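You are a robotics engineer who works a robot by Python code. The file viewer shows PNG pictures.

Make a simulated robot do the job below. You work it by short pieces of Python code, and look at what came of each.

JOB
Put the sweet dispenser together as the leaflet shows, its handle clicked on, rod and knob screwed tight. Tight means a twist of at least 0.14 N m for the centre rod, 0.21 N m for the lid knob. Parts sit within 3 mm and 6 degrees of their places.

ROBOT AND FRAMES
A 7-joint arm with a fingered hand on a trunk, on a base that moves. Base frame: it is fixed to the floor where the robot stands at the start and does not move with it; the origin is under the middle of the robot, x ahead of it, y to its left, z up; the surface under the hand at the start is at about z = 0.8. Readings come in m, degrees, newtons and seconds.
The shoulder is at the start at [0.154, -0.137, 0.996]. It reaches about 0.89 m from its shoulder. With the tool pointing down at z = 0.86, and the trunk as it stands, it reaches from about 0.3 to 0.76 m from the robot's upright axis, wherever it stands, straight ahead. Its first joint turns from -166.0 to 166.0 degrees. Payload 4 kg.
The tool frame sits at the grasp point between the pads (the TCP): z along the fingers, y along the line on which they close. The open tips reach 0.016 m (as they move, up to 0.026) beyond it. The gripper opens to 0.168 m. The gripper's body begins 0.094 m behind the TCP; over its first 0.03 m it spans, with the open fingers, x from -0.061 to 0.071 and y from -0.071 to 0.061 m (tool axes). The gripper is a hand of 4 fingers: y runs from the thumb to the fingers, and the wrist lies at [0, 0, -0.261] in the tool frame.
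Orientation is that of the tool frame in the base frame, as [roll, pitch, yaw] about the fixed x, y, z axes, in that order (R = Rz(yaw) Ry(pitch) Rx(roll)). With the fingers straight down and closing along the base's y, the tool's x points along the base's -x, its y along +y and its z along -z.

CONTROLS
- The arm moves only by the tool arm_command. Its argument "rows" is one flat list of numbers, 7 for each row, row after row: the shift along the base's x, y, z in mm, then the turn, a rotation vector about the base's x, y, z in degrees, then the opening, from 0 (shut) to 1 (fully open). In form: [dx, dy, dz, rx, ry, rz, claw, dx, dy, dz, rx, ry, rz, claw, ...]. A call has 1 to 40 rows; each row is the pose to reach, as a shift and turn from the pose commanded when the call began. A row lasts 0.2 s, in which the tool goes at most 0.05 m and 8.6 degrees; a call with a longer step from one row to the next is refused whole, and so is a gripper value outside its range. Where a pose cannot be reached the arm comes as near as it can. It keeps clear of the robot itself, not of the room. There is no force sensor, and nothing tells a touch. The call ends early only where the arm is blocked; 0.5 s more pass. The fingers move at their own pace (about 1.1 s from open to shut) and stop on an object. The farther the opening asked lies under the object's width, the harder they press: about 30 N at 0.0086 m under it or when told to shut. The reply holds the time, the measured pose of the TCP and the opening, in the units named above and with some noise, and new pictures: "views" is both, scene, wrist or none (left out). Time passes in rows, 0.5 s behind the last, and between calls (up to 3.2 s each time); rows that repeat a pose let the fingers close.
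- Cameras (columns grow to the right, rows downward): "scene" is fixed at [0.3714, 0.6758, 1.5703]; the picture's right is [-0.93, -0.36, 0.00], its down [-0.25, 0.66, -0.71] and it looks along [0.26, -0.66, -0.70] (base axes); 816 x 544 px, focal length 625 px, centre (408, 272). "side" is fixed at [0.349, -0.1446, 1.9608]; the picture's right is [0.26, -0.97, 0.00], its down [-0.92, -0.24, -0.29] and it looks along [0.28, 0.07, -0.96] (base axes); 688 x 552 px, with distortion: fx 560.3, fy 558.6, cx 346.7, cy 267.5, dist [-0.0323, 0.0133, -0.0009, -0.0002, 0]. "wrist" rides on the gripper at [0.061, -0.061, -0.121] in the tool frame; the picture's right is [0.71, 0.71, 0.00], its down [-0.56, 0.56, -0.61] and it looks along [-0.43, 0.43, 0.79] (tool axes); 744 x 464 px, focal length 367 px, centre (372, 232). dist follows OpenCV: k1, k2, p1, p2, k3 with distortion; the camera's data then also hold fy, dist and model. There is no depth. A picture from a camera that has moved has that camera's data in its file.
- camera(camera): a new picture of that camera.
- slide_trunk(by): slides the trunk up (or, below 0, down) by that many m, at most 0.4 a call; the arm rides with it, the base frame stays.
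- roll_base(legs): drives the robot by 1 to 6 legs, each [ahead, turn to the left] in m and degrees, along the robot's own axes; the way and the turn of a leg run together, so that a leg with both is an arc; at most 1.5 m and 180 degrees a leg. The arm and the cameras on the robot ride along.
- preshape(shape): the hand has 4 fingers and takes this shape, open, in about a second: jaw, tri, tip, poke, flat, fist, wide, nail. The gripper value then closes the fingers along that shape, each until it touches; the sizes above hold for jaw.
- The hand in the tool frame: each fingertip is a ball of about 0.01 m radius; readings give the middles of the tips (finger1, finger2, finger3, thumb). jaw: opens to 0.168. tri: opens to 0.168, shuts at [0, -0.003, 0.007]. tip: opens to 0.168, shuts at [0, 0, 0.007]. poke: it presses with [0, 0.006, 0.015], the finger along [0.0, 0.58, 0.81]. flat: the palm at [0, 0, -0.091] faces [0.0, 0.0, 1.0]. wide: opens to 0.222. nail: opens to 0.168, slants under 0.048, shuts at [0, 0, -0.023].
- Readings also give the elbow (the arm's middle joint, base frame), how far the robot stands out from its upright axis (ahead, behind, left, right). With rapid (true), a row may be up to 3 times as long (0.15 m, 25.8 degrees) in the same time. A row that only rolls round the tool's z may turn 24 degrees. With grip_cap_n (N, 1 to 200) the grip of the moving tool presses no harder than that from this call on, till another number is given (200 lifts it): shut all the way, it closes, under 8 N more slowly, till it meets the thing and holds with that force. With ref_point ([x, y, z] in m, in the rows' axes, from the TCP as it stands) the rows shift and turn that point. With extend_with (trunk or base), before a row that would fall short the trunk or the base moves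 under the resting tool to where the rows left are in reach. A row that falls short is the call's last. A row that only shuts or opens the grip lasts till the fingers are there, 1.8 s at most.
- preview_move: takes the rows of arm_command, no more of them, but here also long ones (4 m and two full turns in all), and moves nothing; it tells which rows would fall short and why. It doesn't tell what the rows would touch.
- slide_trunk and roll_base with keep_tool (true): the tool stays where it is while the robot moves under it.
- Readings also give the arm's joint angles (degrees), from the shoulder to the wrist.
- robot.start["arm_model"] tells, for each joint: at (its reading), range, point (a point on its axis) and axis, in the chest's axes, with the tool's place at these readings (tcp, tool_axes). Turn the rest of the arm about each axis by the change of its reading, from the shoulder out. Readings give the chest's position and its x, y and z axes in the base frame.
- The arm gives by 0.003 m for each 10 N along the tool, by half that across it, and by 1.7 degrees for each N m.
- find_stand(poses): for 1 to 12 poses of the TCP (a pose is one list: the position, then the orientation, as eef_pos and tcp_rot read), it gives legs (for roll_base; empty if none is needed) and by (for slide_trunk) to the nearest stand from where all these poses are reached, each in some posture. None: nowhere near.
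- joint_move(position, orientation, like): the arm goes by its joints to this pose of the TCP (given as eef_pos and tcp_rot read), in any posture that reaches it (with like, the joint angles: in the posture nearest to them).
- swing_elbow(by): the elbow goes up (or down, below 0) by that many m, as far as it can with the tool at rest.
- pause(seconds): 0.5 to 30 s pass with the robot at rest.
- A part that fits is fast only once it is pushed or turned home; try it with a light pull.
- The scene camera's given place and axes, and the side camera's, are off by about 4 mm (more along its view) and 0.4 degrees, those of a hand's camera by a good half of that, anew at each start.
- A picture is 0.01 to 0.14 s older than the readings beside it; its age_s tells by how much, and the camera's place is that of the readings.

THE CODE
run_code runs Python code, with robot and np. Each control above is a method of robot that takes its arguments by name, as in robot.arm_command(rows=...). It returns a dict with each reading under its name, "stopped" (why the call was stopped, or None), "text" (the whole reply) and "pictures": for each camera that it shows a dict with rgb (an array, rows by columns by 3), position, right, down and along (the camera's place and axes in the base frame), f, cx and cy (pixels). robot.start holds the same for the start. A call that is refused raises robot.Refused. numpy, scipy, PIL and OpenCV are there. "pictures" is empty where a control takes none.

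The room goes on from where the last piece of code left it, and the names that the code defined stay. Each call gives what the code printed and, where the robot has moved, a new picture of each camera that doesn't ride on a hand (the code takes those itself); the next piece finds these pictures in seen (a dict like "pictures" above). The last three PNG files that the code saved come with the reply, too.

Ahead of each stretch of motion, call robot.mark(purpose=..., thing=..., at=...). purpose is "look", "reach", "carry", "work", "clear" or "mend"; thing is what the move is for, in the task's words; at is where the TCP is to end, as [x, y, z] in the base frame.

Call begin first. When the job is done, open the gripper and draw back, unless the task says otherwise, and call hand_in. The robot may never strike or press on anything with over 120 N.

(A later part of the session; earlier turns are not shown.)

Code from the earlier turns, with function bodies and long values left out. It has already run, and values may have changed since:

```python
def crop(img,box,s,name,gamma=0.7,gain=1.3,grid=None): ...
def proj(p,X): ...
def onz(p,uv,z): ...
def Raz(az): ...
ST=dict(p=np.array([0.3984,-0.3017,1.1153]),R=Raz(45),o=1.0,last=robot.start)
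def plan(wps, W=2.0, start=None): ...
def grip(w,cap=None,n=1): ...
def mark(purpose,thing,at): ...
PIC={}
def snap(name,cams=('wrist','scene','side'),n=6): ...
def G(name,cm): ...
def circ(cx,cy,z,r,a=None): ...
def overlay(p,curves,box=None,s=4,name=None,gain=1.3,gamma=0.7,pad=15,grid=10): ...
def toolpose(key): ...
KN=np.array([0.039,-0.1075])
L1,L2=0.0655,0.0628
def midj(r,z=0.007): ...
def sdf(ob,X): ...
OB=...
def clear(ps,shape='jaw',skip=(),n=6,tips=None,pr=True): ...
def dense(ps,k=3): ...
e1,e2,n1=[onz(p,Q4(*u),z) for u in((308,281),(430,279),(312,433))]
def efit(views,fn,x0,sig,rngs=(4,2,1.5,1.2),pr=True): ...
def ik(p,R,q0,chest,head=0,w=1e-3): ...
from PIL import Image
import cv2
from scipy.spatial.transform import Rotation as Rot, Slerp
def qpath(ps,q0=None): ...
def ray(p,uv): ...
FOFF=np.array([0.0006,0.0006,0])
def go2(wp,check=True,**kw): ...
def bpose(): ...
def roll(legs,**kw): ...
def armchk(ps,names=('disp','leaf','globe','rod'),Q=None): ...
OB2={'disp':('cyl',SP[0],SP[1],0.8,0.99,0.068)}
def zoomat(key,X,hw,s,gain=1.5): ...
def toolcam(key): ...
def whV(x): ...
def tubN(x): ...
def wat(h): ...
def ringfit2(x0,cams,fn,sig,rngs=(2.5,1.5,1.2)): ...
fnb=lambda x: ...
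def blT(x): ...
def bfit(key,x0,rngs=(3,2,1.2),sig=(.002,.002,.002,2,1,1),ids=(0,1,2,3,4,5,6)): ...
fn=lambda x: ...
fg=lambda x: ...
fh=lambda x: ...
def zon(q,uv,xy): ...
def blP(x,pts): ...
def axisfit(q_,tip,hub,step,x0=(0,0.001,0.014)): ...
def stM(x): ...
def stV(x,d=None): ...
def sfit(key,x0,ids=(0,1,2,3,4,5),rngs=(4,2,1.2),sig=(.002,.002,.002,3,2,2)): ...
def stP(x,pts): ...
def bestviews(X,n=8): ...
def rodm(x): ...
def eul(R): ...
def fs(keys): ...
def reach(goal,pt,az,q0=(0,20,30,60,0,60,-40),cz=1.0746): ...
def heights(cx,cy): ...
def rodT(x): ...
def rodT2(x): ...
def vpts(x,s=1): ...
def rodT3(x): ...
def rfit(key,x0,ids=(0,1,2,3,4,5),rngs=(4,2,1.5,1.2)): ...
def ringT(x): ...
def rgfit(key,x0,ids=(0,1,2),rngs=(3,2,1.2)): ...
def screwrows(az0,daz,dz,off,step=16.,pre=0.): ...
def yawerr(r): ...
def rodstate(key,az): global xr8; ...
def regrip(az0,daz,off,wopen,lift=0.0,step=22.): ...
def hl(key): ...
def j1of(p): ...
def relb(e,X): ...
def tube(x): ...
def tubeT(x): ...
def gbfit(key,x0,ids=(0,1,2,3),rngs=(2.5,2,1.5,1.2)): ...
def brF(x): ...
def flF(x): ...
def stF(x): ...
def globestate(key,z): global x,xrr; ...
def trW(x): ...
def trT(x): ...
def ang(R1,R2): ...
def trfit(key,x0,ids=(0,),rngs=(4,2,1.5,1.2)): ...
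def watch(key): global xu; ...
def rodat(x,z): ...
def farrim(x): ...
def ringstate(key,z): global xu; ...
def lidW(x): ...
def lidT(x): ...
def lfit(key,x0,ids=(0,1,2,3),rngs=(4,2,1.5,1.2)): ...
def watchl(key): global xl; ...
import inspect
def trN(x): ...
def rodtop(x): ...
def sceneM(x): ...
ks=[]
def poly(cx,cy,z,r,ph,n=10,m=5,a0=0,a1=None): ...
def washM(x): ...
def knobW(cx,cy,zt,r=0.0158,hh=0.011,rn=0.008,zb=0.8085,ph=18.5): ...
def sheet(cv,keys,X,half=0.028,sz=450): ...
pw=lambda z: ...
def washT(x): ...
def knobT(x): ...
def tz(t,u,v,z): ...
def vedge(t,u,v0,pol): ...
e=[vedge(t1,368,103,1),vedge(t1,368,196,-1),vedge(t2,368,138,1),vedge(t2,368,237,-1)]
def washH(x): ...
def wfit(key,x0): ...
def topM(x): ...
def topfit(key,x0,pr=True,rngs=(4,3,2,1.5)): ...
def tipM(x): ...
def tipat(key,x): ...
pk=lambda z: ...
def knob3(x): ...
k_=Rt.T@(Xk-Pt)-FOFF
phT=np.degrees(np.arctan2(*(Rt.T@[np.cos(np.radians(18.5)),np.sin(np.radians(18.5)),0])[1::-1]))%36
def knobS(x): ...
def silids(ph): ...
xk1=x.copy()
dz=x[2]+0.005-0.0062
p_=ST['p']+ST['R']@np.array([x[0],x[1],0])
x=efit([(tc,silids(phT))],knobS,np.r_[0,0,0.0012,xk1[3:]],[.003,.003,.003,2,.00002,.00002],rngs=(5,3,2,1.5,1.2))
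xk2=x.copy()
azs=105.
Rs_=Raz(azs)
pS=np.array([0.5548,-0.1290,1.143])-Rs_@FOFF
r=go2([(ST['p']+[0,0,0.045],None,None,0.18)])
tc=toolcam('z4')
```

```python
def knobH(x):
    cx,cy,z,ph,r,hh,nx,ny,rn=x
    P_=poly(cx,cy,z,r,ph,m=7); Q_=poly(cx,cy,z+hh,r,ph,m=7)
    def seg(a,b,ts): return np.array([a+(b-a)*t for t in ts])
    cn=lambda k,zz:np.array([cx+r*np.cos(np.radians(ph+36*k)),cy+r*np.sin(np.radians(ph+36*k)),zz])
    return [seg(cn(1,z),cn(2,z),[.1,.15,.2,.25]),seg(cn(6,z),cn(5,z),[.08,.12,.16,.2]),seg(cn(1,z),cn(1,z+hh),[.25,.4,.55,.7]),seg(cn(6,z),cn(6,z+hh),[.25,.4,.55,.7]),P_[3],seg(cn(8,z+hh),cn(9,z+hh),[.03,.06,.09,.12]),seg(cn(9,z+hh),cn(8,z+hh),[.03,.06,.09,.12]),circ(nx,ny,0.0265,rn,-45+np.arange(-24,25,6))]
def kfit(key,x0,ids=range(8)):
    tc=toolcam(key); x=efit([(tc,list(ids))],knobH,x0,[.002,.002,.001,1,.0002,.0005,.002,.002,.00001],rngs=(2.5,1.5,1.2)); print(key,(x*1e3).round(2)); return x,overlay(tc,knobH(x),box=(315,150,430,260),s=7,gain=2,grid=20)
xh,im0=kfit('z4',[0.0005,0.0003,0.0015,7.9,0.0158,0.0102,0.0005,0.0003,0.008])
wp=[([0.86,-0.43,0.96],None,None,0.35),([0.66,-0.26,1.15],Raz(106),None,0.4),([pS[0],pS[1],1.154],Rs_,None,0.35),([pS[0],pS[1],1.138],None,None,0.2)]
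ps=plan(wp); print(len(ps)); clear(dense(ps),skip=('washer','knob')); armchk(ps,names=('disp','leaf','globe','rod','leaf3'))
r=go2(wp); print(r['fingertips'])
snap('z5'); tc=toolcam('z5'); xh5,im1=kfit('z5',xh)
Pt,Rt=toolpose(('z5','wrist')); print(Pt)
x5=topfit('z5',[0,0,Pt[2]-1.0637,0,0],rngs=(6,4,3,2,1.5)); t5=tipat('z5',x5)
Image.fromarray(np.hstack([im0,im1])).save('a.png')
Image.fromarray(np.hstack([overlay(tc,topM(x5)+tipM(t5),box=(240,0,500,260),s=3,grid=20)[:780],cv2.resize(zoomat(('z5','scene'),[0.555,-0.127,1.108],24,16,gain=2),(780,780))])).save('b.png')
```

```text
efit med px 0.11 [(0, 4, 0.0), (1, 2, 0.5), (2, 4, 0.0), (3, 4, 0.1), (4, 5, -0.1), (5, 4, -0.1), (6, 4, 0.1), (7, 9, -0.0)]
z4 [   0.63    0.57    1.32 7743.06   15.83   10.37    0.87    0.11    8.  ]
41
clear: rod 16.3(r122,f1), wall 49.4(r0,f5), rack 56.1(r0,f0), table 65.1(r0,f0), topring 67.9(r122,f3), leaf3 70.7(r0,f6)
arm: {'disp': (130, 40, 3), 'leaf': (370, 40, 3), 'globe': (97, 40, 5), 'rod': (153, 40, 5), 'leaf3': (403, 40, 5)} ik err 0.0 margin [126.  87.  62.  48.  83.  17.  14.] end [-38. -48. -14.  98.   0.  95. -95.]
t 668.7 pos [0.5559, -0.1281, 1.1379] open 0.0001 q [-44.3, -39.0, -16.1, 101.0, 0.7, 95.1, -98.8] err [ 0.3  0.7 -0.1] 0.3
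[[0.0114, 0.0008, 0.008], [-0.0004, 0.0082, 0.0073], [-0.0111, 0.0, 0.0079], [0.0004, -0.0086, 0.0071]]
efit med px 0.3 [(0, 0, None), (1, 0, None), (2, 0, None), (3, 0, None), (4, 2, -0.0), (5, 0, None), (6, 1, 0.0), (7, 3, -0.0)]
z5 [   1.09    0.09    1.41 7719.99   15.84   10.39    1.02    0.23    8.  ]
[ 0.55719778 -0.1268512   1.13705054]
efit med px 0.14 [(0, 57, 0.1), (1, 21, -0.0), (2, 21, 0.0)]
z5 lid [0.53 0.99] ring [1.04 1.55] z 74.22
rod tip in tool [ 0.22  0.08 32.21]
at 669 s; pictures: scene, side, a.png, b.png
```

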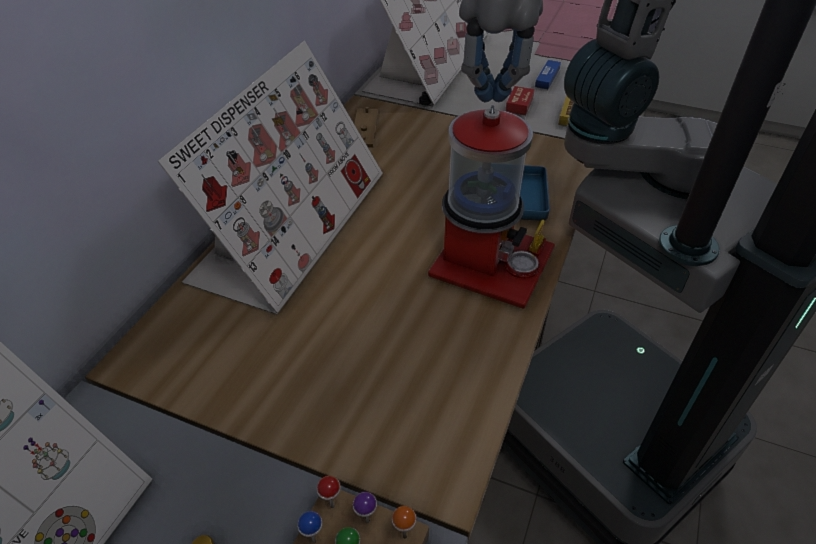

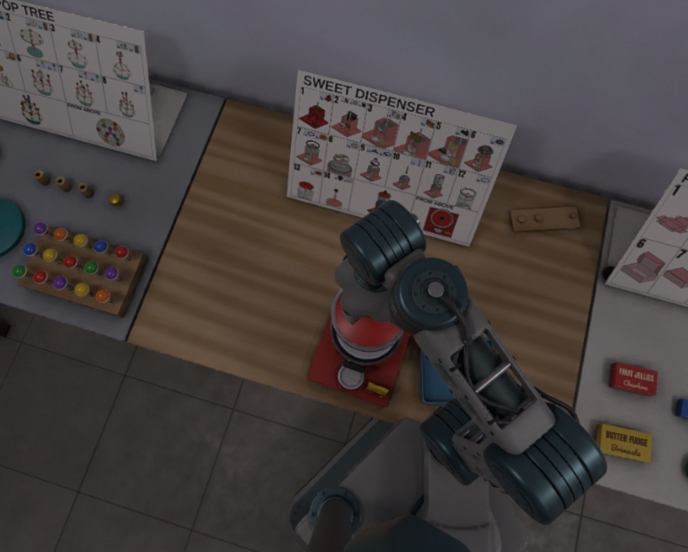

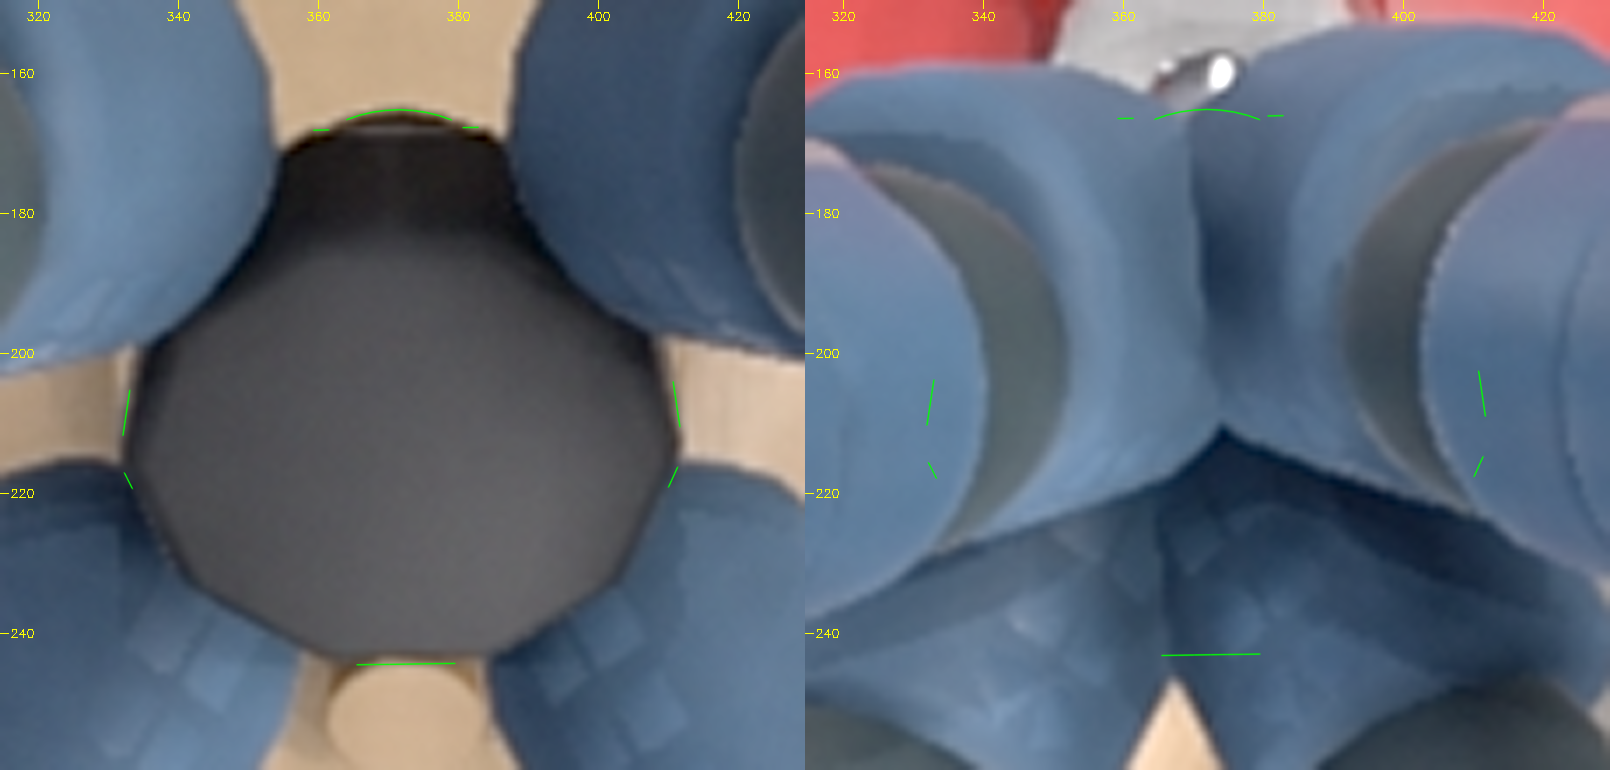

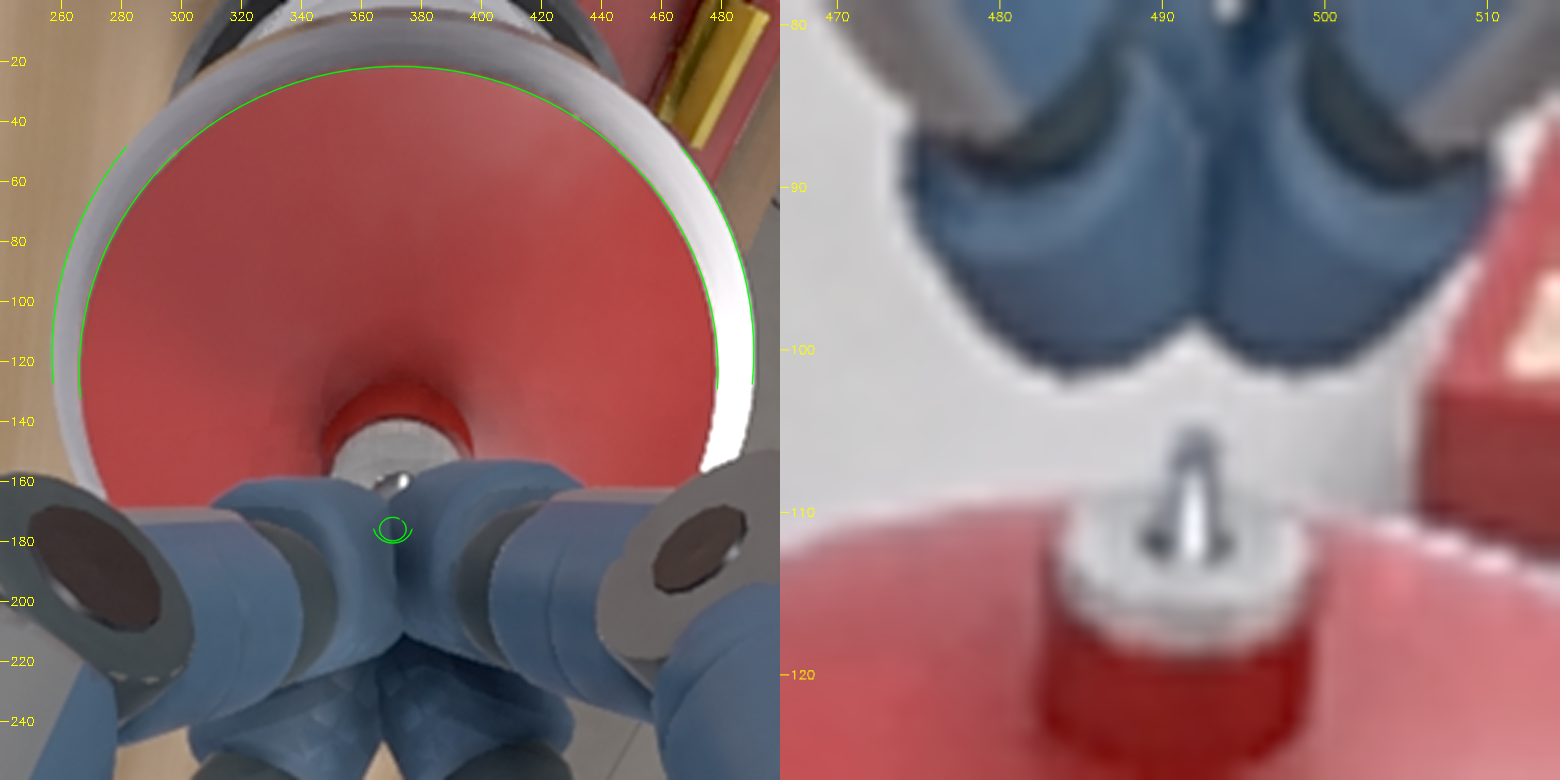

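```python
snap('k0',cams=('scene','side'),n=16)
Image.fromarray(np.hstack([crop(PIC['k0','scene']['rgb'],(400,73,450,123),16,None,gain=2.2,grid=10),crop(PIC['k0','side']['rgb'],(585,248,635,298),16,None,gain=2.2,grid=10)])).save('a.png')
Image.fromarray(np.hstack([crop(PIC['k0','scene']['rgb'],(340,0,540,160),4,None,gain=1.8,grid=20),crop(PIC['k0','side']['rgb'],(488,170,688,330),4,None,gain=1.8,grid=20)])).save('b.png')
print(OB['leaf3'],OB['leaf'],OB['wall'],OB['table'])
```

```text
('box', array([ 0.9 , -0.86,  0.93]), array([[1., 0., 0.],
       [0., 1., 0.],
       [0., 0., 1.]]), array([0.1 , 0.21, 0.14])) ('box', array([ 0.89347327, -0.09255122,  0.93670024]), array([[-0.02447513, -0.49658143, -0.867645  ],
       [-0.99968998,  0.0161283 ,  0.01896919],
       [-0.00457389, -0.86784028,  0.49682222]]), array([0.209 , 0.151 , 0.0025])) ('box', array([1.14, 0.  , 1.2 ]), array([[1., 0., 0.],
       [0., 1., 0.],
       [0., 0., 1.]]), array([0.1, 2. , 1. ])) ('box', array([ 0.72538916, -0.00835566,  0.787     ]), array([[ 0.99964813,  0.02652589,  0.        ],
       [-0.02652589,  0.99964813, -0.        ],
       [-0.        ,  0.        ,  1.        ]]), array([0.315 , 1.5   , 0.0125]))
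at 669 s; pictures: a.png, b.png
```

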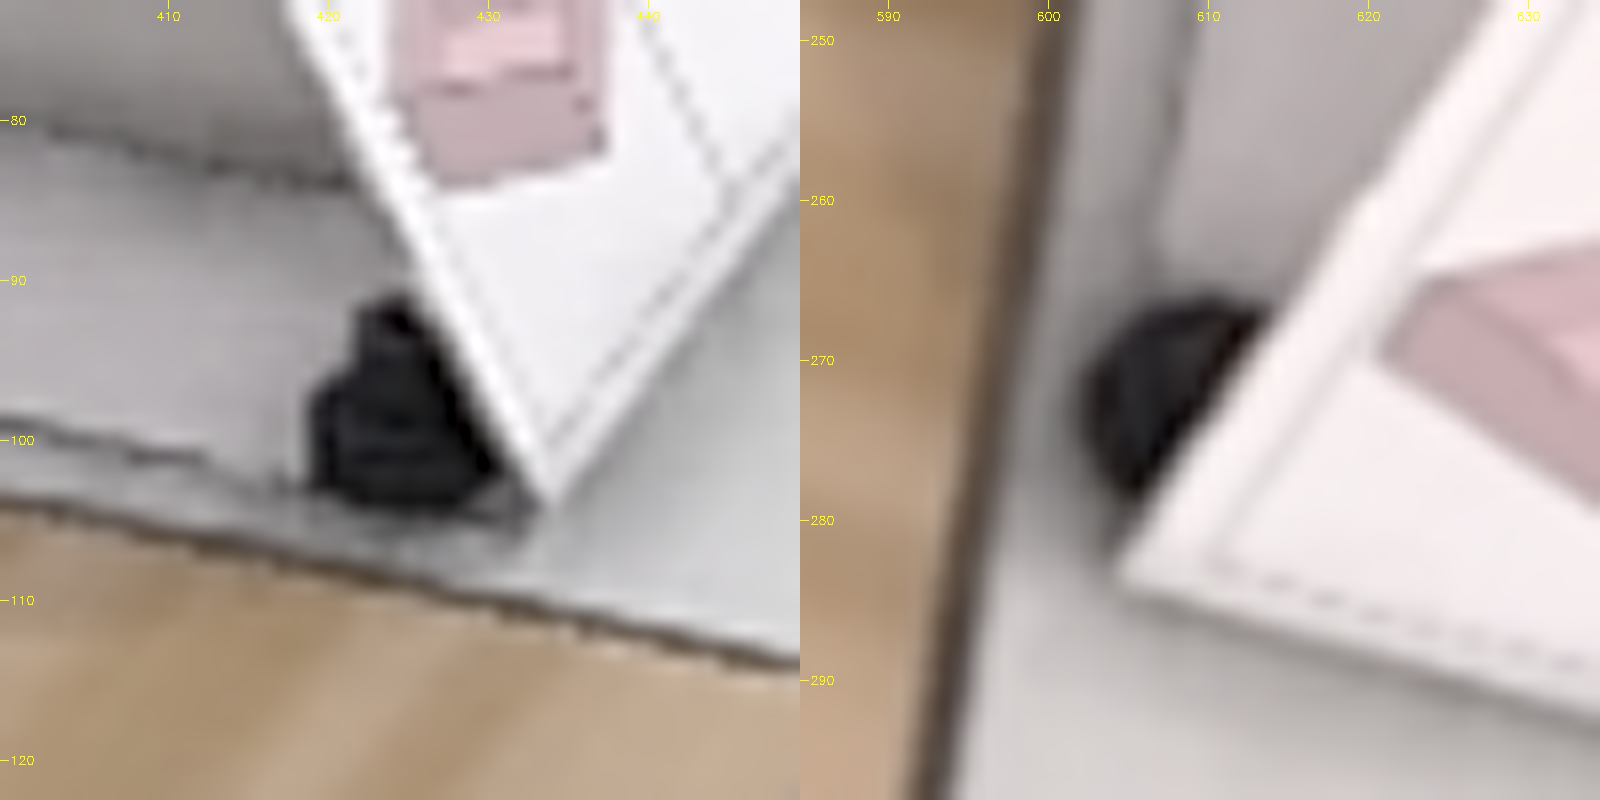

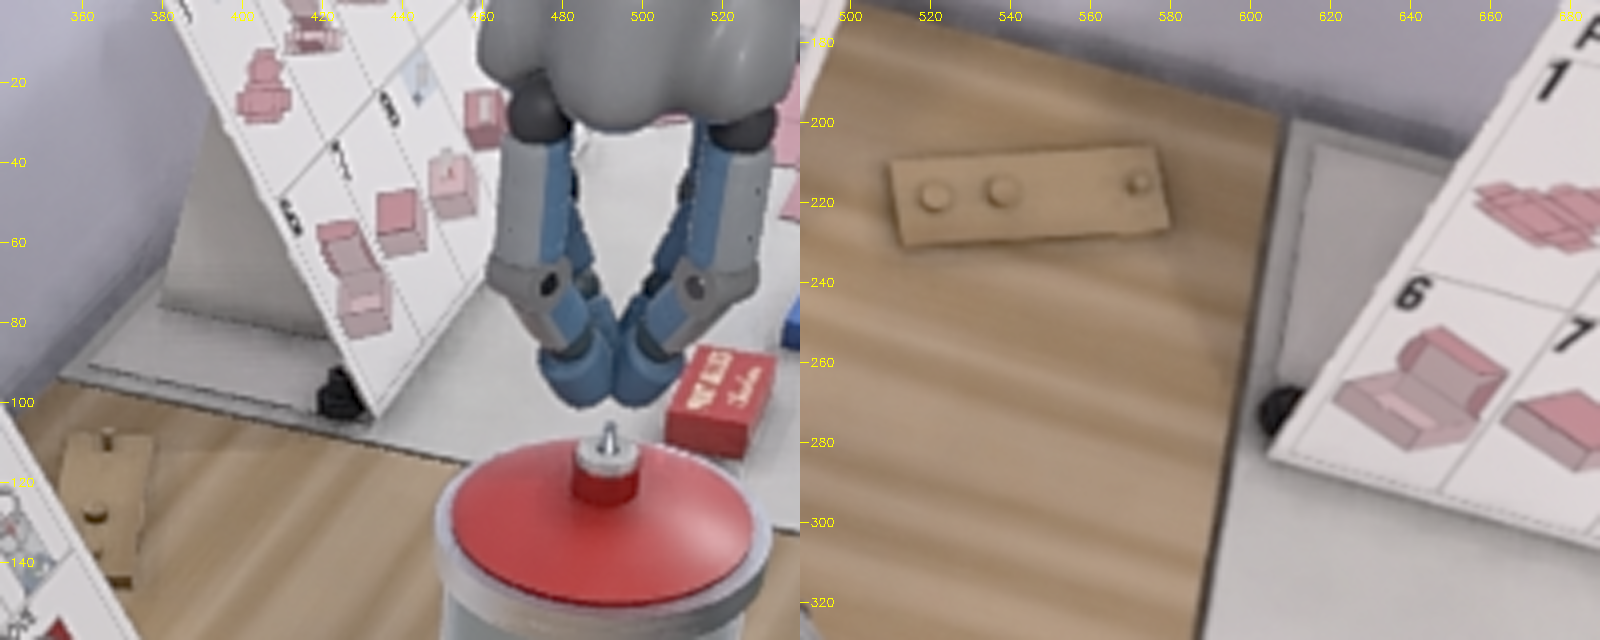

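```python
S_=G('k0','scene'); D_=G('k0','side')
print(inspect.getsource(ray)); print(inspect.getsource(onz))
def tri2(obs):
    M=np.zeros((3,3));b=np.zeros(3)
    for p,u,v in obs:
        d=ray(p,u,v); d=d/np.linalg.norm(d); Pm=np.eye(3)-np.outer(d,d); M+=Pm; b+=Pm@np.array(p['position'])
    X=np.linalg.solve(M,b); return X,[np.round(proj(p,X[None])[0]-[u,v],1) for p,u,v in obs]
print('corner',tri2([(S_,434,104),(D_,604.3,283.2)]))
def planeof(p,a,b):
    n=np.cross(ray(p,*a),ray(p,*b)); n/=np.linalg.norm(n); return n,n@np.array(p['position'])
n1,d1=planeof(S_,(432.5,104),(383.3,0)); n2,d2=planeof(D_,(604.3,283.2),(684,170))
e=np.cross(n1,n2); e/=np.linalg.norm(e); e*=np.sign(e[2]); print('edge dir',e)
print('bottom edge',onz(D_,604.3,283.2,0.803),onz(D_,687,302.5,0.803),onz(S_,434,104,0.803),onz(S_,460,70,0.803))
print('foot',[onz(S_,*uv,0.802).round(4) for uv in [(362,91),(432,105),(380,75),(420,84)]],[onz(D_,*uv,0.802).round(4) for uv in [(615.5,205),(606.5,262)]])
print('knob',tri2([(S_,424.7,98.5),(D_,609.8,273)]), onz(D_,609.8,273,0.81))
ks=[]
for k in PIC:
    if k[1]!='wrist': continue
    try:
        p=G(*k); X=np.array([[0.82,-0.60,0.82]]); d=(X[0]-p['position'])@np.array(p['along'])
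        uv=proj(p,X)[0]
        if 0.05<d<0.6 and 20<uv[0]<724 and 20<uv[1]<400: ks.append(k); print(k[0],round(d,3),uv.round(),np.round(p['position'],3))
    except Exception as e_: pass
```

```text
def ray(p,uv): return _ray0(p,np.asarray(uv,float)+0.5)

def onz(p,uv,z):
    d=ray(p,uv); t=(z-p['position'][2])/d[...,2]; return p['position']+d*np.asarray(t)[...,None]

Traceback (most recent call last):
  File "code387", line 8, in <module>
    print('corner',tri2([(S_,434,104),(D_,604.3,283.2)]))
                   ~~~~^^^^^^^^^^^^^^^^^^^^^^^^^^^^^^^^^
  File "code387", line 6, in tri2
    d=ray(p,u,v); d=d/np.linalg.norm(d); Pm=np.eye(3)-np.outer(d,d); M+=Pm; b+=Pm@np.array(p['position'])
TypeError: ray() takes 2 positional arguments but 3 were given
at 669 s; pictures: none, as the robot has not moved
```

```python
def tri2(obs):
    M=np.zeros((3,3));b=np.zeros(3)
    for p,u,v in obs:
        d=ray(p,(u,v)); d=d/np.linalg.norm(d); Pm=np.eye(3)-np.outer(d,d); M+=Pm; b+=Pm@np.array(p['position'])
    X=np.linalg.solve(M,b); return X,[np.round(proj(p,X[None])[0]-[u,v],1) for p,u,v in obs]
print('corner',tri2([(S_,434,104),(D_,604.3,283.2)]))
def planeof(p,a,b):
    n=np.cross(ray(p,a),ray(p,b)); n/=np.linalg.norm(n); return n,n@np.array(p['position'])
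n1,d1=planeof(S_,(432.5,104),(383.3,0)); n2,d2=planeof(D_,(604.3,283.2),(684,170))
e=np.cross(n1,n2); e/=np.linalg.norm(e); e*=np.sign(e[2]); print('edge dir',e)
print('bottom edge',onz(D_,(604.3,283.2),0.803),onz(D_,(687,302.5),0.803),onz(S_,(434,104),0.803),onz(S_,(460,70),0.803))
print('foot',[onz(S_,uv,0.802).round(4) for uv in [(362,91),(432,105),(380,75),(420,84)]],[onz(D_,uv,0.802).round(4) for uv in [(615.5,205),(606.5,262)]])
print('knob',tri2([(S_,424.7,98.5),(D_,609.8,273)]), onz(D_,(609.8,273),0.81))
ks=[]
for k in PIC:
    if k[1]!='wrist': continue
    try:
        p=G(*k); X=np.array([[0.82,-0.60,0.82]]); d=(X[0]-p['position'])@np.array(p['along'])
        uv=proj(p,X)[0]
        if 0.05<d<0.6 and 20<uv[0]<724 and 20<uv[1]<400: ks.append(k); print(k[0],round(d,3),uv.round(),np.round(p['position'],3))
    except Exception as e_: pass
```

```text
corner (array([ 0.80304711, -0.59614974,  0.80669808]), [array([-0.2, -0.1]), array([-0. ,  0.3])])
edge dir [ 0.47709332 -0.02987685  0.87834466]
bottom edge [ 0.80518141 -0.59760403  0.803     ] [ 0.80812117 -0.77667019  0.803     ] [ 0.80440155 -0.60202265  0.803     ] [ 0.79833643 -0.78813811  0.803     ]
foot [array([ 0.9935, -0.6004,  0.802 ]), array([ 0.8079, -0.5976,  0.802 ]), array([ 0.9838, -0.6923,  0.802 ]), array([ 0.8707, -0.684 ,  0.802 ])] [array([ 0.9963, -0.5997,  0.802 ]), array([ 0.8551, -0.5966,  0.802 ])]
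knob (array([ 0.82801628, -0.6025628 ,  0.81246835]), [array([0.2, 0.1]), array([ 0. , -0.3])]) [ 0.82845023 -0.60355154  0.81      ]
dish 0.327 [139. 318.] [ 0.493 -0.531  1.03 ]
dish2 0.33 [140. 321.] [ 0.489 -0.531  1.03 ]
dish6 0.269 [118. 384.] [ 0.511 -0.54   0.962]
sign4 0.497 [660. 376.] [ 0.467 -0.066  0.986]
box3 0.574 [548. 379.] [ 0.589 -0.045  1.13 ]
ch6 0.472 [720.  56.] [ 0.376 -0.121  1.035]
g5 0.577 [111. 193.] [ 0.375 -0.051  0.882]
m5 0.559 [119. 334.] [ 0.471 -0.106  1.163]
m6 0.528 [104. 353.] [ 0.474 -0.106  1.126]
m7 0.478 [ 76. 399.] [ 0.471 -0.106  1.061]
n5 0.5 [ 42. 307.] [ 0.469 -0.119  1.15 ]
n7 0.505 [ 44. 303.] [ 0.469 -0.119  1.157]
o7 0.485 [ 31. 319.] [ 0.47  -0.119  1.132]
q9 0.486 [ 25. 311.] [ 0.469 -0.117  1.138]
s1 0.207 [158.  76.] [ 0.79  -0.469  1.036]
s14 0.516 [ 53. 298.] [ 0.471 -0.119  1.17 ]
s28 0.593 [173. 354.] [ 0.478 -0.094  1.166]
t4 0.515 [ 32. 260.] [ 0.471 -0.123  1.202]
t7 0.556 [ 57. 235.] [ 0.472 -0.126  1.256]
u3 0.513 [ 33. 262.] [ 0.47  -0.128  1.198]
u8 0.512 [ 32. 262.] [ 0.471 -0.126  1.198]
x41 0.368 [ 57. 138.] [ 0.613 -0.317  1.168]
at 669 s; pictures: none, as the robot has not moved
```

```python
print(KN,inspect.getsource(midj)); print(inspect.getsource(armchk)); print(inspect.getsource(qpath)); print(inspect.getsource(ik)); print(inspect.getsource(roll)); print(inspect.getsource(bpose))
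for k in ('apron','shelf','leg','rack','tray','plate','leaf2','tub','lolli'): print(k,OB[k])
print(OB2.keys())
print(robot.start['arm_model'])
Image.fromarray(crop(G('s1','wrist')['rgb'],(0,0,372,232),3.5,None,grid=20)).save('a.png')
Image.fromarray(np.hstack([crop(G('m1','wrist')['rgb'],(0,0,744,464),1.2,None,grid=40),crop(G('x41','wrist')['rgb'],(0,0,744,464),1.2,None,grid=40)])).save('b.png')
```

```text
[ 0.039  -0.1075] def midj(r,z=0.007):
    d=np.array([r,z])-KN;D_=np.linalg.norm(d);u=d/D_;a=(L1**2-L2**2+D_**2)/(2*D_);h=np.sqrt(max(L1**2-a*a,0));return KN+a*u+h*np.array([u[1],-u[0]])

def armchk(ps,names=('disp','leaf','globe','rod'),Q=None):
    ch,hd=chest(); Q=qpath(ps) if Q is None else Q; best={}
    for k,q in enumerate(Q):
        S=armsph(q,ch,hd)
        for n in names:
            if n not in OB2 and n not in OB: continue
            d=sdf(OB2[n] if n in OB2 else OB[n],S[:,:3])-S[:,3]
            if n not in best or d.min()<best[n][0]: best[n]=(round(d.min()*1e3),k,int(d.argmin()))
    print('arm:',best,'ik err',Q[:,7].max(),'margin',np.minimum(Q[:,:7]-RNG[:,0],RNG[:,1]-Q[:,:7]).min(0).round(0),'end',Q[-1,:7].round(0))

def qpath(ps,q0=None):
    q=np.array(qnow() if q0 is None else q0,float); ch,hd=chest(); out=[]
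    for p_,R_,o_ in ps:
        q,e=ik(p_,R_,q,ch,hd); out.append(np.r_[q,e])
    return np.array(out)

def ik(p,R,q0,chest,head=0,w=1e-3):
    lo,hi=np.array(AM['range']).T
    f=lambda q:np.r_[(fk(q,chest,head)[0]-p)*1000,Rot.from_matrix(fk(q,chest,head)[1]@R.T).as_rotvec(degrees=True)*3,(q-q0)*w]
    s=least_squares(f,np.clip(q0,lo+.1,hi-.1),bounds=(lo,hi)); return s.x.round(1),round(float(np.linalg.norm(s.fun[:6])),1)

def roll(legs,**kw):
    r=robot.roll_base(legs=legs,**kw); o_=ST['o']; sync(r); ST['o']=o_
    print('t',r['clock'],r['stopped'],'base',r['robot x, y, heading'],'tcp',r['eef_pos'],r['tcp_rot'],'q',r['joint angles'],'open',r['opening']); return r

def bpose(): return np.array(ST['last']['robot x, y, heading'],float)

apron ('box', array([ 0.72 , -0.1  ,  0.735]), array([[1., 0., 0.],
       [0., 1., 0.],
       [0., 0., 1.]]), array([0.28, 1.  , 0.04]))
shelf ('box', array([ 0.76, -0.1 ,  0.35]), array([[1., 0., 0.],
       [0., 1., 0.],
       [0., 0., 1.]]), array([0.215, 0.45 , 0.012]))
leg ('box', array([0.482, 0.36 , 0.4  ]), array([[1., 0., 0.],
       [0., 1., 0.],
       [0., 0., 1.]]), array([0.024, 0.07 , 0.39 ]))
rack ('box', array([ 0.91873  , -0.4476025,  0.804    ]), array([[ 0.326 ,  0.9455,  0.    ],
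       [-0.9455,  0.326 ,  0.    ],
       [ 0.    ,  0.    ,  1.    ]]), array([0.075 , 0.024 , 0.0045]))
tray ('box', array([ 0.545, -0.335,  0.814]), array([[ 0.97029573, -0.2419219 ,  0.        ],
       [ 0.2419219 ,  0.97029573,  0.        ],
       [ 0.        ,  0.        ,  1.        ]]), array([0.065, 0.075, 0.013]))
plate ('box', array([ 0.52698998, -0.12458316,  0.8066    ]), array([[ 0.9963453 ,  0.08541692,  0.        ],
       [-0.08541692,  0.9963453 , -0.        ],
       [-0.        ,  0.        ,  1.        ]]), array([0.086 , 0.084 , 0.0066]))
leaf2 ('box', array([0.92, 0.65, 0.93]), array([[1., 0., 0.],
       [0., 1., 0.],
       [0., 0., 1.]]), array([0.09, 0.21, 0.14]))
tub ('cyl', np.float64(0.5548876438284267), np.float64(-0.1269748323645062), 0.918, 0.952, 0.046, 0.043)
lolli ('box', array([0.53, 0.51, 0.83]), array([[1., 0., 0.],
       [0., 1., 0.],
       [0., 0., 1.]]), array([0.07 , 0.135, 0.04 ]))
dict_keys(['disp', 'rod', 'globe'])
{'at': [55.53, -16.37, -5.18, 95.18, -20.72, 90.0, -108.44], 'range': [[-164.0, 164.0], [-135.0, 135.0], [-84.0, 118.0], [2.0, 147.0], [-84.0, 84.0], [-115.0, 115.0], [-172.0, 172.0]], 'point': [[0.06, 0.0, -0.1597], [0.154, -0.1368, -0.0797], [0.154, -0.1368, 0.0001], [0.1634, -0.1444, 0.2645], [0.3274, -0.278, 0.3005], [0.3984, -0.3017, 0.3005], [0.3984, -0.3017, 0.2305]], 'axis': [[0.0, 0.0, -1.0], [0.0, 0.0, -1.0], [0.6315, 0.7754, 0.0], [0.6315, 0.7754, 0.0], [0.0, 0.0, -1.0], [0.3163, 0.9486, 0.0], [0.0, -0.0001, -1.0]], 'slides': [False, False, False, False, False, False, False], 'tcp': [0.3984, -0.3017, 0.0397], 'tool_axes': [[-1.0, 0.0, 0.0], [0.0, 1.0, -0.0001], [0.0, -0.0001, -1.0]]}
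at 669 s; pictures: a.png, b.png
```

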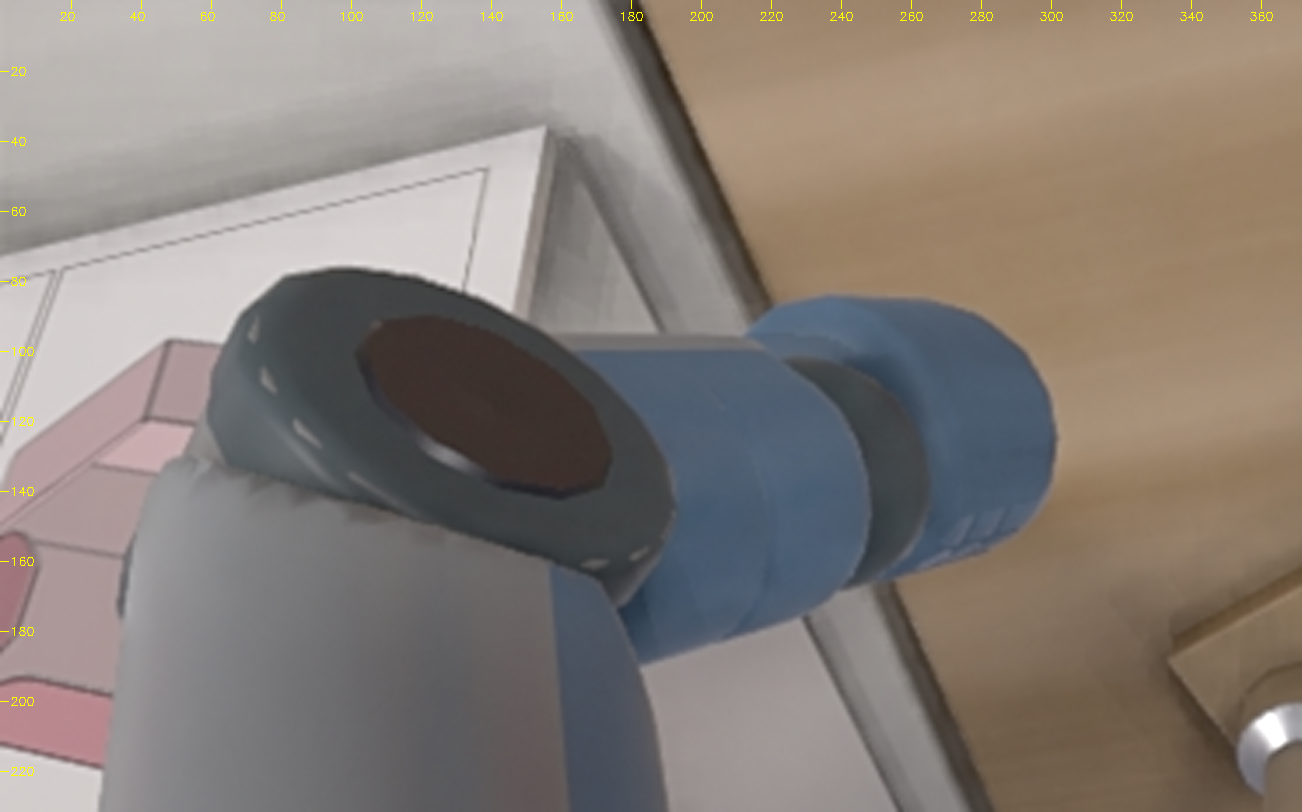

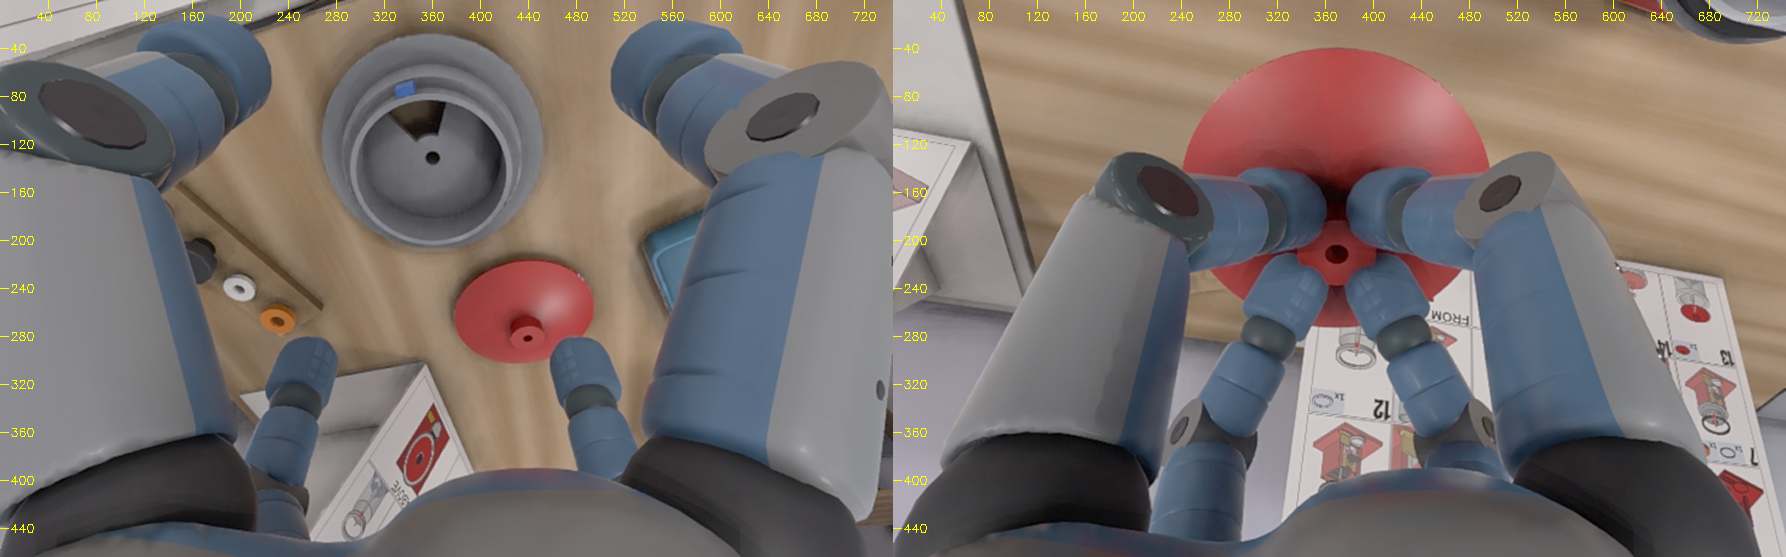

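```python
W_s=G('s1','wrist')
Image.fromarray(crop(W_s['rgb'],(120,0,240,110),9,None,grid=10)).save('a.png')
print('corner',tri2([(S_,433.8,104),(D_,604.3,283.2),(W_s,155.5,36)]))
print('foot top edge',[onz(W_s,uv,0.8035).round(4) for uv in [(160,42),(184,93),(229,178),(255,230)]])
print('foot bot edge',[onz(W_s,uv,0.7995).round(4) for uv in [(165,40),(190,93),(234,175),(262,230)]])
print('seam',[onz(W_s,uv,0.7995).round(4) for uv in [(173,0),(181.5,0),(215,88),(220.5,84),(250,168),(255,166),(277,230),(282,230)]])
print('board bottom',[onz(W_s,uv,0.806).round(4) for uv in [(155.5,36),(80,55),(0,73)]])
print(L1,L2,midj(0.004,0.007))
```

```text
corner (array([ 0.80285011, -0.59630899,  0.80697027]), [array([ 0.1, -0.2]), array([0.1, 0.4]), array([2. , 1.1])])
foot top edge [array([ 0.8056, -0.5983,  0.8035]), array([ 0.8347, -0.5999,  0.8035]), array([ 0.8963, -0.5997,  0.8035]), array([ 0.9445, -0.6007,  0.8035])]
foot bot edge [array([ 0.8056, -0.597 ,  0.7995]), array([ 0.8362, -0.5984,  0.7995]), array([ 0.8966, -0.5972,  0.7995]), array([ 0.9484, -0.5974,  0.7995])]
seam [array([ 0.7887, -0.5817,  0.7995]), array([ 0.7898, -0.5772,  0.7995]), array([ 0.8369, -0.5815,  0.7995]), array([ 0.8354, -0.577 ,  0.7995]), array([ 0.8938, -0.5834,  0.7995]), array([ 0.8931, -0.5792,  0.7995]), array([ 0.951 , -0.5855,  0.7995]), array([ 0.9519, -0.5815,  0.7995])]
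board bottom [array([ 0.8022, -0.5976,  0.806 ]), array([ 0.8014, -0.6461,  0.806 ]), array([ 0.7995, -0.6998,  0.806 ])]
0.0655 0.0628 [ 0.04311689 -0.04212951]
at 669 s; pictures: a.png
```

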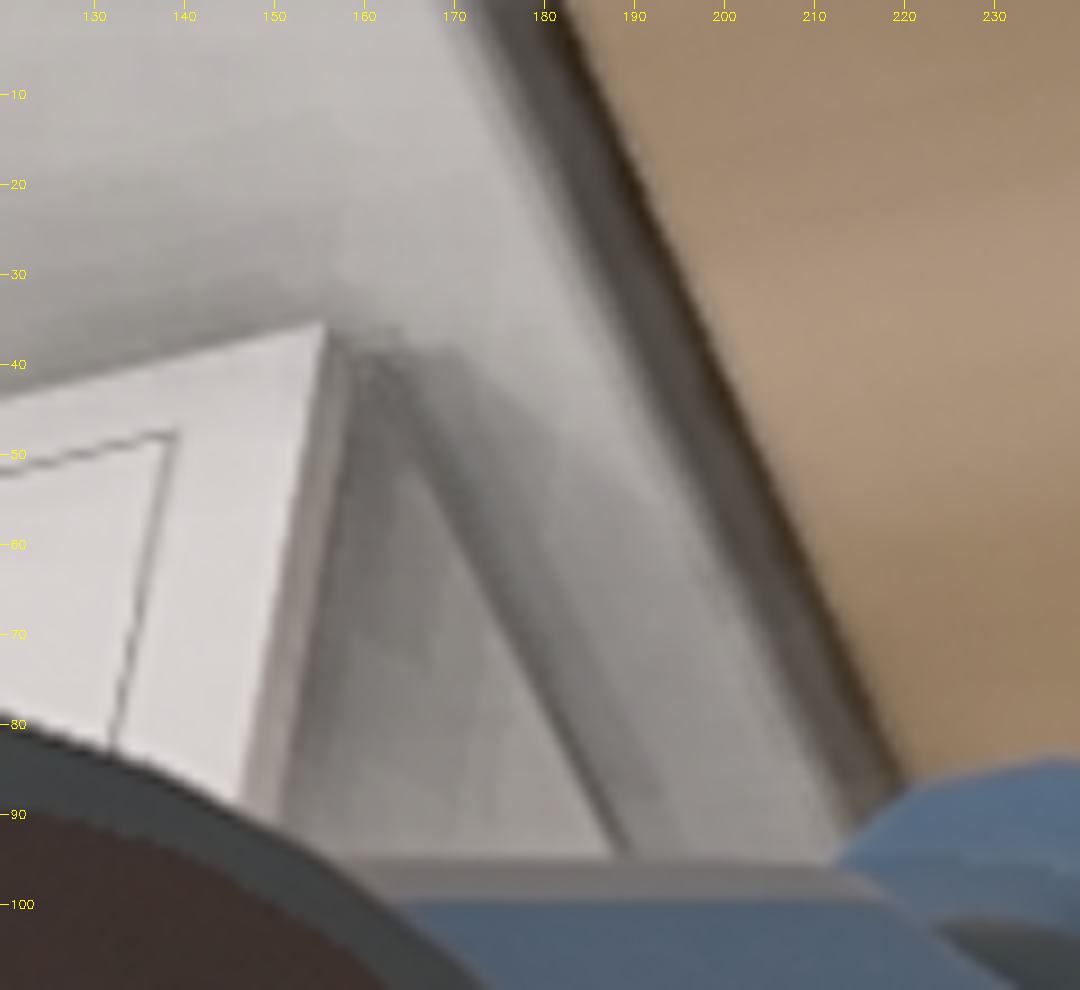

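```python
def boxob(c_,ax,h): return ('box',np.array(c_,float),np.array(ax,float).T,np.array(h,float))
eU=np.array([0.5,-0.008,0.866]); eU/=np.linalg.norm(eU); eL=np.array([-0.016,-1,0.0]); eL-=eU*(eL@eU); eL/=np.linalg.norm(eL); eB=np.cross(eU,eL); eB*=np.sign(eB[0]); print(eB)
C0=np.array([0.8028,-0.5965,0.8068])
OB['leaf3']=boxob(C0+eU*0.151+eL*0.209+eB*0.002,[eU,eL,eB],[0.151,0.209,0.0025])
OB['foot3']=boxob([0.898,-0.808,0.8015],[[1,-0.016,0],[0.016,1,0],[0,0,1]],[0.094,0.209,0.0022])
OB['gus3']=boxob([0.93,-0.80,0.88],[[1,0,0],[0,1,0],[0,0,1]],[0.058,0.11,0.08])
KN0=np.array([0.828,-0.6028,0.8037])
OB['knob']=('cyl',KN0[0],KN0[1],KN0[2],KN0[2]+0.011,0.0158); OB['neck']=('cyl',KN0[0],KN0[1],KN0[2],KN0[2]+0.0255,0.008)
for k in ('washer','lid','lidhub','hopper','blue','bluetab','stirrer','handle','gasket','whub','topring'): print(k,OB[k][:2] if OB[k][0]=='box' else OB[k])
def pokeS(midO=(0.0735,-0.052),tipO=(0.03,-0.075)):
    S=[]
    for i,a in enumerate(np.radians([0,90,180,270])):
        u=np.array([np.cos(a),np.sin(a)])
        m,t=(np.array([0.0362,-0.044]),np.array([-0.0002,0.0069])) if i==3 else (np.array(midO),np.array(tipO))
        for s in np.linspace(0,1,8): q=KN+(m-KN)*s;S.append([*(u*q[0]),q[1],0.0135 if s==1 else 0.012,i])
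        for s in np.linspace(0.12,1,9): q=m+(t-m)*s;S.append([*(u*q[0]),q[1],0.0115 if 0.7<s<0.95 else 0.0102,i])
        S.append([*(u*0.036),-0.118,0.025,4])
    S+=[[0,0,-0.135,0.044,4],[0,0,-0.18,0.035,5],[0,0,-0.22,0.04,5],[0,0,-0.261,0.07,5],[0.062,-0.062,-0.13,0.018,6],[0.05,-0.05,-0.15,0.01,6],[0.07,-0.07,-0.133,0.018,6]]
    return np.array(S)
PS=pokeS(); TIPC=np.array([0,0.0002,0.0069])
def Rlean(az,lean,bear):
    ax=np.array([-np.sin(np.radians(bear)),np.cos(np.radians(bear)),0]); return Rot.from_rotvec(ax*np.radians(lean)).as_matrix()@Raz(az)
def pclear(R_,T,PS,names=('leaf3','foot3','table','wall','rack','leaf','knob','neck','gus3'),det=False):
    X=T+(PS[:,:3]-TIPC)@R_.T; dist=np.linalg.norm(PS[:,:3]-TIPC,axis=1); out={}
    for n in names:
        d=sdf(OB[n],X)-PS[:,3]
        if n in('foot3','table','knob','neck'): d=np.where(dist<0.016,1,d)
        w=d-0.05*dist*(n in('wall','leaf','rack','leaf3')); i=w.argmin(); out[n]=(w[i],round(d[i]*1e3,1),int(PS[i,4]))
    return out if det else min(v[0] for v in out.values())
T0=np.array([0.838,-0.629,0.8165]); res_=[]
for bear in range(20,121,10):
    for lean in range(20,71,5):
        for az in range(-180,180,15):
            res_.append((pclear(Rlean(az,lean,bear),T0,PS),az,lean,bear))
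res_.sort(reverse=True)
for v in res_[:25]: print(round(v[0]*1e3,1),v[1:],{k:w[1:] for k,w in pclear(Rlean(*v[1:]),T0,PS,det=True).items() if w[1]<30})
```

```text
[ 0.86588051 -0.01385409 -0.500059  ]
washer ('cyl', np.float64(0.9132), np.float64(-0.4316), 0.8165, 0.8206, 0.0115)
lid ('cyl', 0.7152, -0.3312, 0.8, 0.819, 0.057)
lidhub ('cyl', 0.7152, -0.3312, 0.8, 0.8335, 0.013)
hopper ('cyl', np.float64(0.5548876438284267), np.float64(-0.1269748323645062), 0.918, 0.923, 0.068)
blue ('cyl', np.float64(0.5548876438284267), np.float64(-0.1269748323645062), 0.944, 0.9556, 0.05, 0.039)
bluetab ('box', array([ 0.51842141, -0.12384857,  0.963     ]))
stirrer ('cyl', np.float64(0.5548876438284267), np.float64(-0.1269748323645062), 0.96, 0.975, 0.028)
handle ('box', array([ 0.49112154, -0.12150815,  0.879     ]))
gasket ('cyl', np.float64(0.5548876438284267), np.float64(-0.1269748323645062), 0.923, 0.929, 0.065, 0.055)
whub ('cyl', np.float64(0.5548876438284267), np.float64(-0.1269748323645062), 0.93, 0.9615, 0.012)
topring ('cyl', np.float64(0.5548876438284267), np.float64(-0.1269748323645062), 1.048, 1.063, 0.063, 0.05)
1.7 (60, 50, 60) {'leaf3': (np.float64(9.8), 4), 'foot3': (np.float64(2.9), 2), 'table': (np.float64(1.7), 2), 'wall': (np.float64(29.3), 5), 'knob': (np.float64(14.8), 3), 'neck': (np.float64(14.2), 3)}
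1.6 (165, 50, 70) {'leaf3': (np.float64(10.9), 1), 'foot3': (np.float64(6.3), 3), 'table': (np.float64(5.1), 2), 'knob': (np.float64(1.6), 3), 'neck': (np.float64(8.0), 3)}
1.5 (90, 45, 80) {'leaf3': (np.float64(6.3), 3), 'foot3': (np.float64(19.3), 3), 'table': (np.float64(2.7), 2), 'rack': (np.float64(24.9), 2), 'knob': (np.float64(12.9), 3), 'neck': (np.float64(11.8), 3)}
1.4 (150, 50, 60) {'leaf3': (np.float64(10.0), 4), 'foot3': (np.float64(6.9), 3), 'table': (np.float64(1.4), 2), 'wall': (np.float64(29.2), 5), 'knob': (np.float64(5.5), 3), 'neck': (np.float64(12.1), 3)}
1.0 (165, 60, 60) {'leaf3': (np.float64(9.0), 1), 'foot3': (np.float64(1.4), 3), 'table': (np.float64(1.0), 2), 'wall': (np.float64(15.9), 5), 'rack': (np.float64(18.8), 4), 'knob': (np.float64(1.9), 3), 'neck': (np.float64(9.6), 3)}
0.9 (165, 55, 60) {'leaf3': (np.float64(5.2), 1), 'foot3': (np.float64(3.7), 3), 'table': (np.float64(6.9), 3), 'wall': (np.float64(22.1), 5), 'rack': (np.float64(29.9), 4), 'knob': (np.float64(2.2), 3), 'neck': (np.float64(9.6), 3)}
0.2 (105, 45, 90) {'leaf3': (np.float64(6.3), 3), 'foot3': (np.float64(18.7), 3), 'table': (np.float64(0.2), 2), 'knob': (np.float64(11.3), 3), 'neck': (np.float64(9.7), 3)}
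-0.4 (135, 40, 110) {'leaf3': (np.float64(3.5), 3), 'foot3': (np.float64(18.1), 3), 'table': (np.float64(4.3), 2), 'knob': (np.float64(8.8), 3), 'neck': (np.float64(5.6), 3)}
-0.5 (-180, 45, 70) {'leaf3': (np.float64(4.1), 1), 'foot3': (np.float64(6.8), 3), 'table': (np.float64(11.0), 3), 'knob': (np.float64(-0.5), 3), 'neck': (np.float64(5.3), 3)}
-0.6 (150, 40, 120) {'leaf3': (np.float64(2.5), 3), 'foot3': (np.float64(17.5), 3), 'table': (np.float64(3.0), 2), 'knob': (np.float64(7.1), 3), 'neck': (np.float64(2.5), 3)}
-1.1 (-180, 45, 80) {'leaf3': (np.float64(6.0), 0), 'foot3': (np.float64(7.5), 3), 'table': (np.float64(11.7), 3), 'knob': (np.float64(-1.1), 3), 'neck': (np.float64(3.7), 3)}
-1.3 (120, 40, 100) {'leaf3': (np.float64(3.1), 3), 'foot3': (np.float64(18.7), 3), 'table': (np.float64(5.9), 2), 'knob': (np.float64(10.5), 3), 'neck': (np.float64(8.3), 3)}
-1.4 (-180, 50, 70) {'leaf3': (np.float64(4.5), 1), 'foot3': (np.float64(5.1), 3), 'table': (np.float64(9.3), 3), 'knob': (np.float64(-1.4), 3), 'neck': (np.float64(5.3), 3)}
-1.5 (165, 55, 70) {'leaf3': (np.float64(13.5), 1), 'foot3': (np.float64(4.7), 3), 'table': (np.float64(-1.5), 2), 'knob': (np.float64(0.9), 3), 'neck': (np.float64(8.0), 3)}
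-1.7 (75, 50, 70) {'leaf3': (np.float64(10.8), 0), 'foot3': (np.float64(17.8), 2), 'table': (np.float64(-1.7), 2), 'rack': (np.float64(28.8), 2), 'knob': (np.float64(13.5), 3), 'neck': (np.float64(12.8), 3)}
-1.7 (165, 45, 70) {'leaf3': (np.float64(4.8), 4), 'foot3': (np.float64(8.0), 3), 'table': (np.float64(11.6), 2), 'knob': (np.float64(2.5), 3), 'neck': (np.float64(8.0), 3)}
-1.7 (165, 50, 60) {'leaf3': (np.float64(2.6), 1), 'foot3': (np.float64(5.4), 3), 'table': (np.float64(9.6), 3), 'wall': (np.float64(29.2), 5), 'knob': (np.float64(2.7), 3), 'neck': (np.float64(9.6), 3)}
-1.9 (120, 45, 100) {'leaf3': (np.float64(6.2), 3), 'foot3': (np.float64(18.1), 3), 'table': (np.float64(-1.9), 2), 'knob': (np.float64(9.4), 3), 'neck': (np.float64(7.2), 3)}
-1.9 (75, 45, 70) {'leaf3': (np.float64(4.6), 4), 'foot3': (np.float64(19.9), 3), 'table': (np.float64(5.4), 2), 'knob': (np.float64(14.4), 3), 'neck': (np.float64(13.5), 3)}
-2.1 (-165, 40, 80) {'leaf3': (np.float64(8.9), 4), 'foot3': (np.float64(8.2), 3), 'table': (np.float64(12.4), 3), 'knob': (np.float64(-2.1), 3), 'neck': (np.float64(0.9), 3)}
-2.1 (-180, 55, 70) {'leaf3': (np.float64(6.5), 1), 'foot3': (np.float64(3.3), 3), 'table': (np.float64(5.7), 3), 'knob': (np.float64(-2.1), 3), 'neck': (np.float64(5.3), 3)}
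-2.3 (-150, 35, 80) {'leaf3': (np.float64(4.4), 1), 'foot3': (np.float64(9.5), 3), 'table': (np.float64(13.7), 3), 'knob': (np.float64(-1.5), 3), 'neck': (np.float64(-2.3), 3)}
-2.3 (-180, 50, 80) {'leaf3': (np.float64(10.9), 0), 'foot3': (np.float64(5.9), 3), 'table': (np.float64(8.9), 2), 'knob': (np.float64(-2.3), 3), 'neck': (np.float64(3.6), 3)}
-2.5 (-180, 60, 70) {'leaf3': (np.float64(9.6), 1), 'foot3': (np.float64(0.9), 3), 'table': (np.float64(0.4), 3), 'rack': (np.float64(22.1), 4), 'knob': (np.float64(-2.5), 3), 'neck': (np.float64(5.3), 3)}
-2.6 (105, 40, 90) {'leaf3': (np.float64(2.2), 3), 'foot3': (np.float64(19.3), 3), 'table': (np.float64(7.8), 2), 'knob': (np.float64(12.3), 3), 'neck': (np.float64(10.8), 3)}
at 669 s; pictures: none, as the robot has not moved
```

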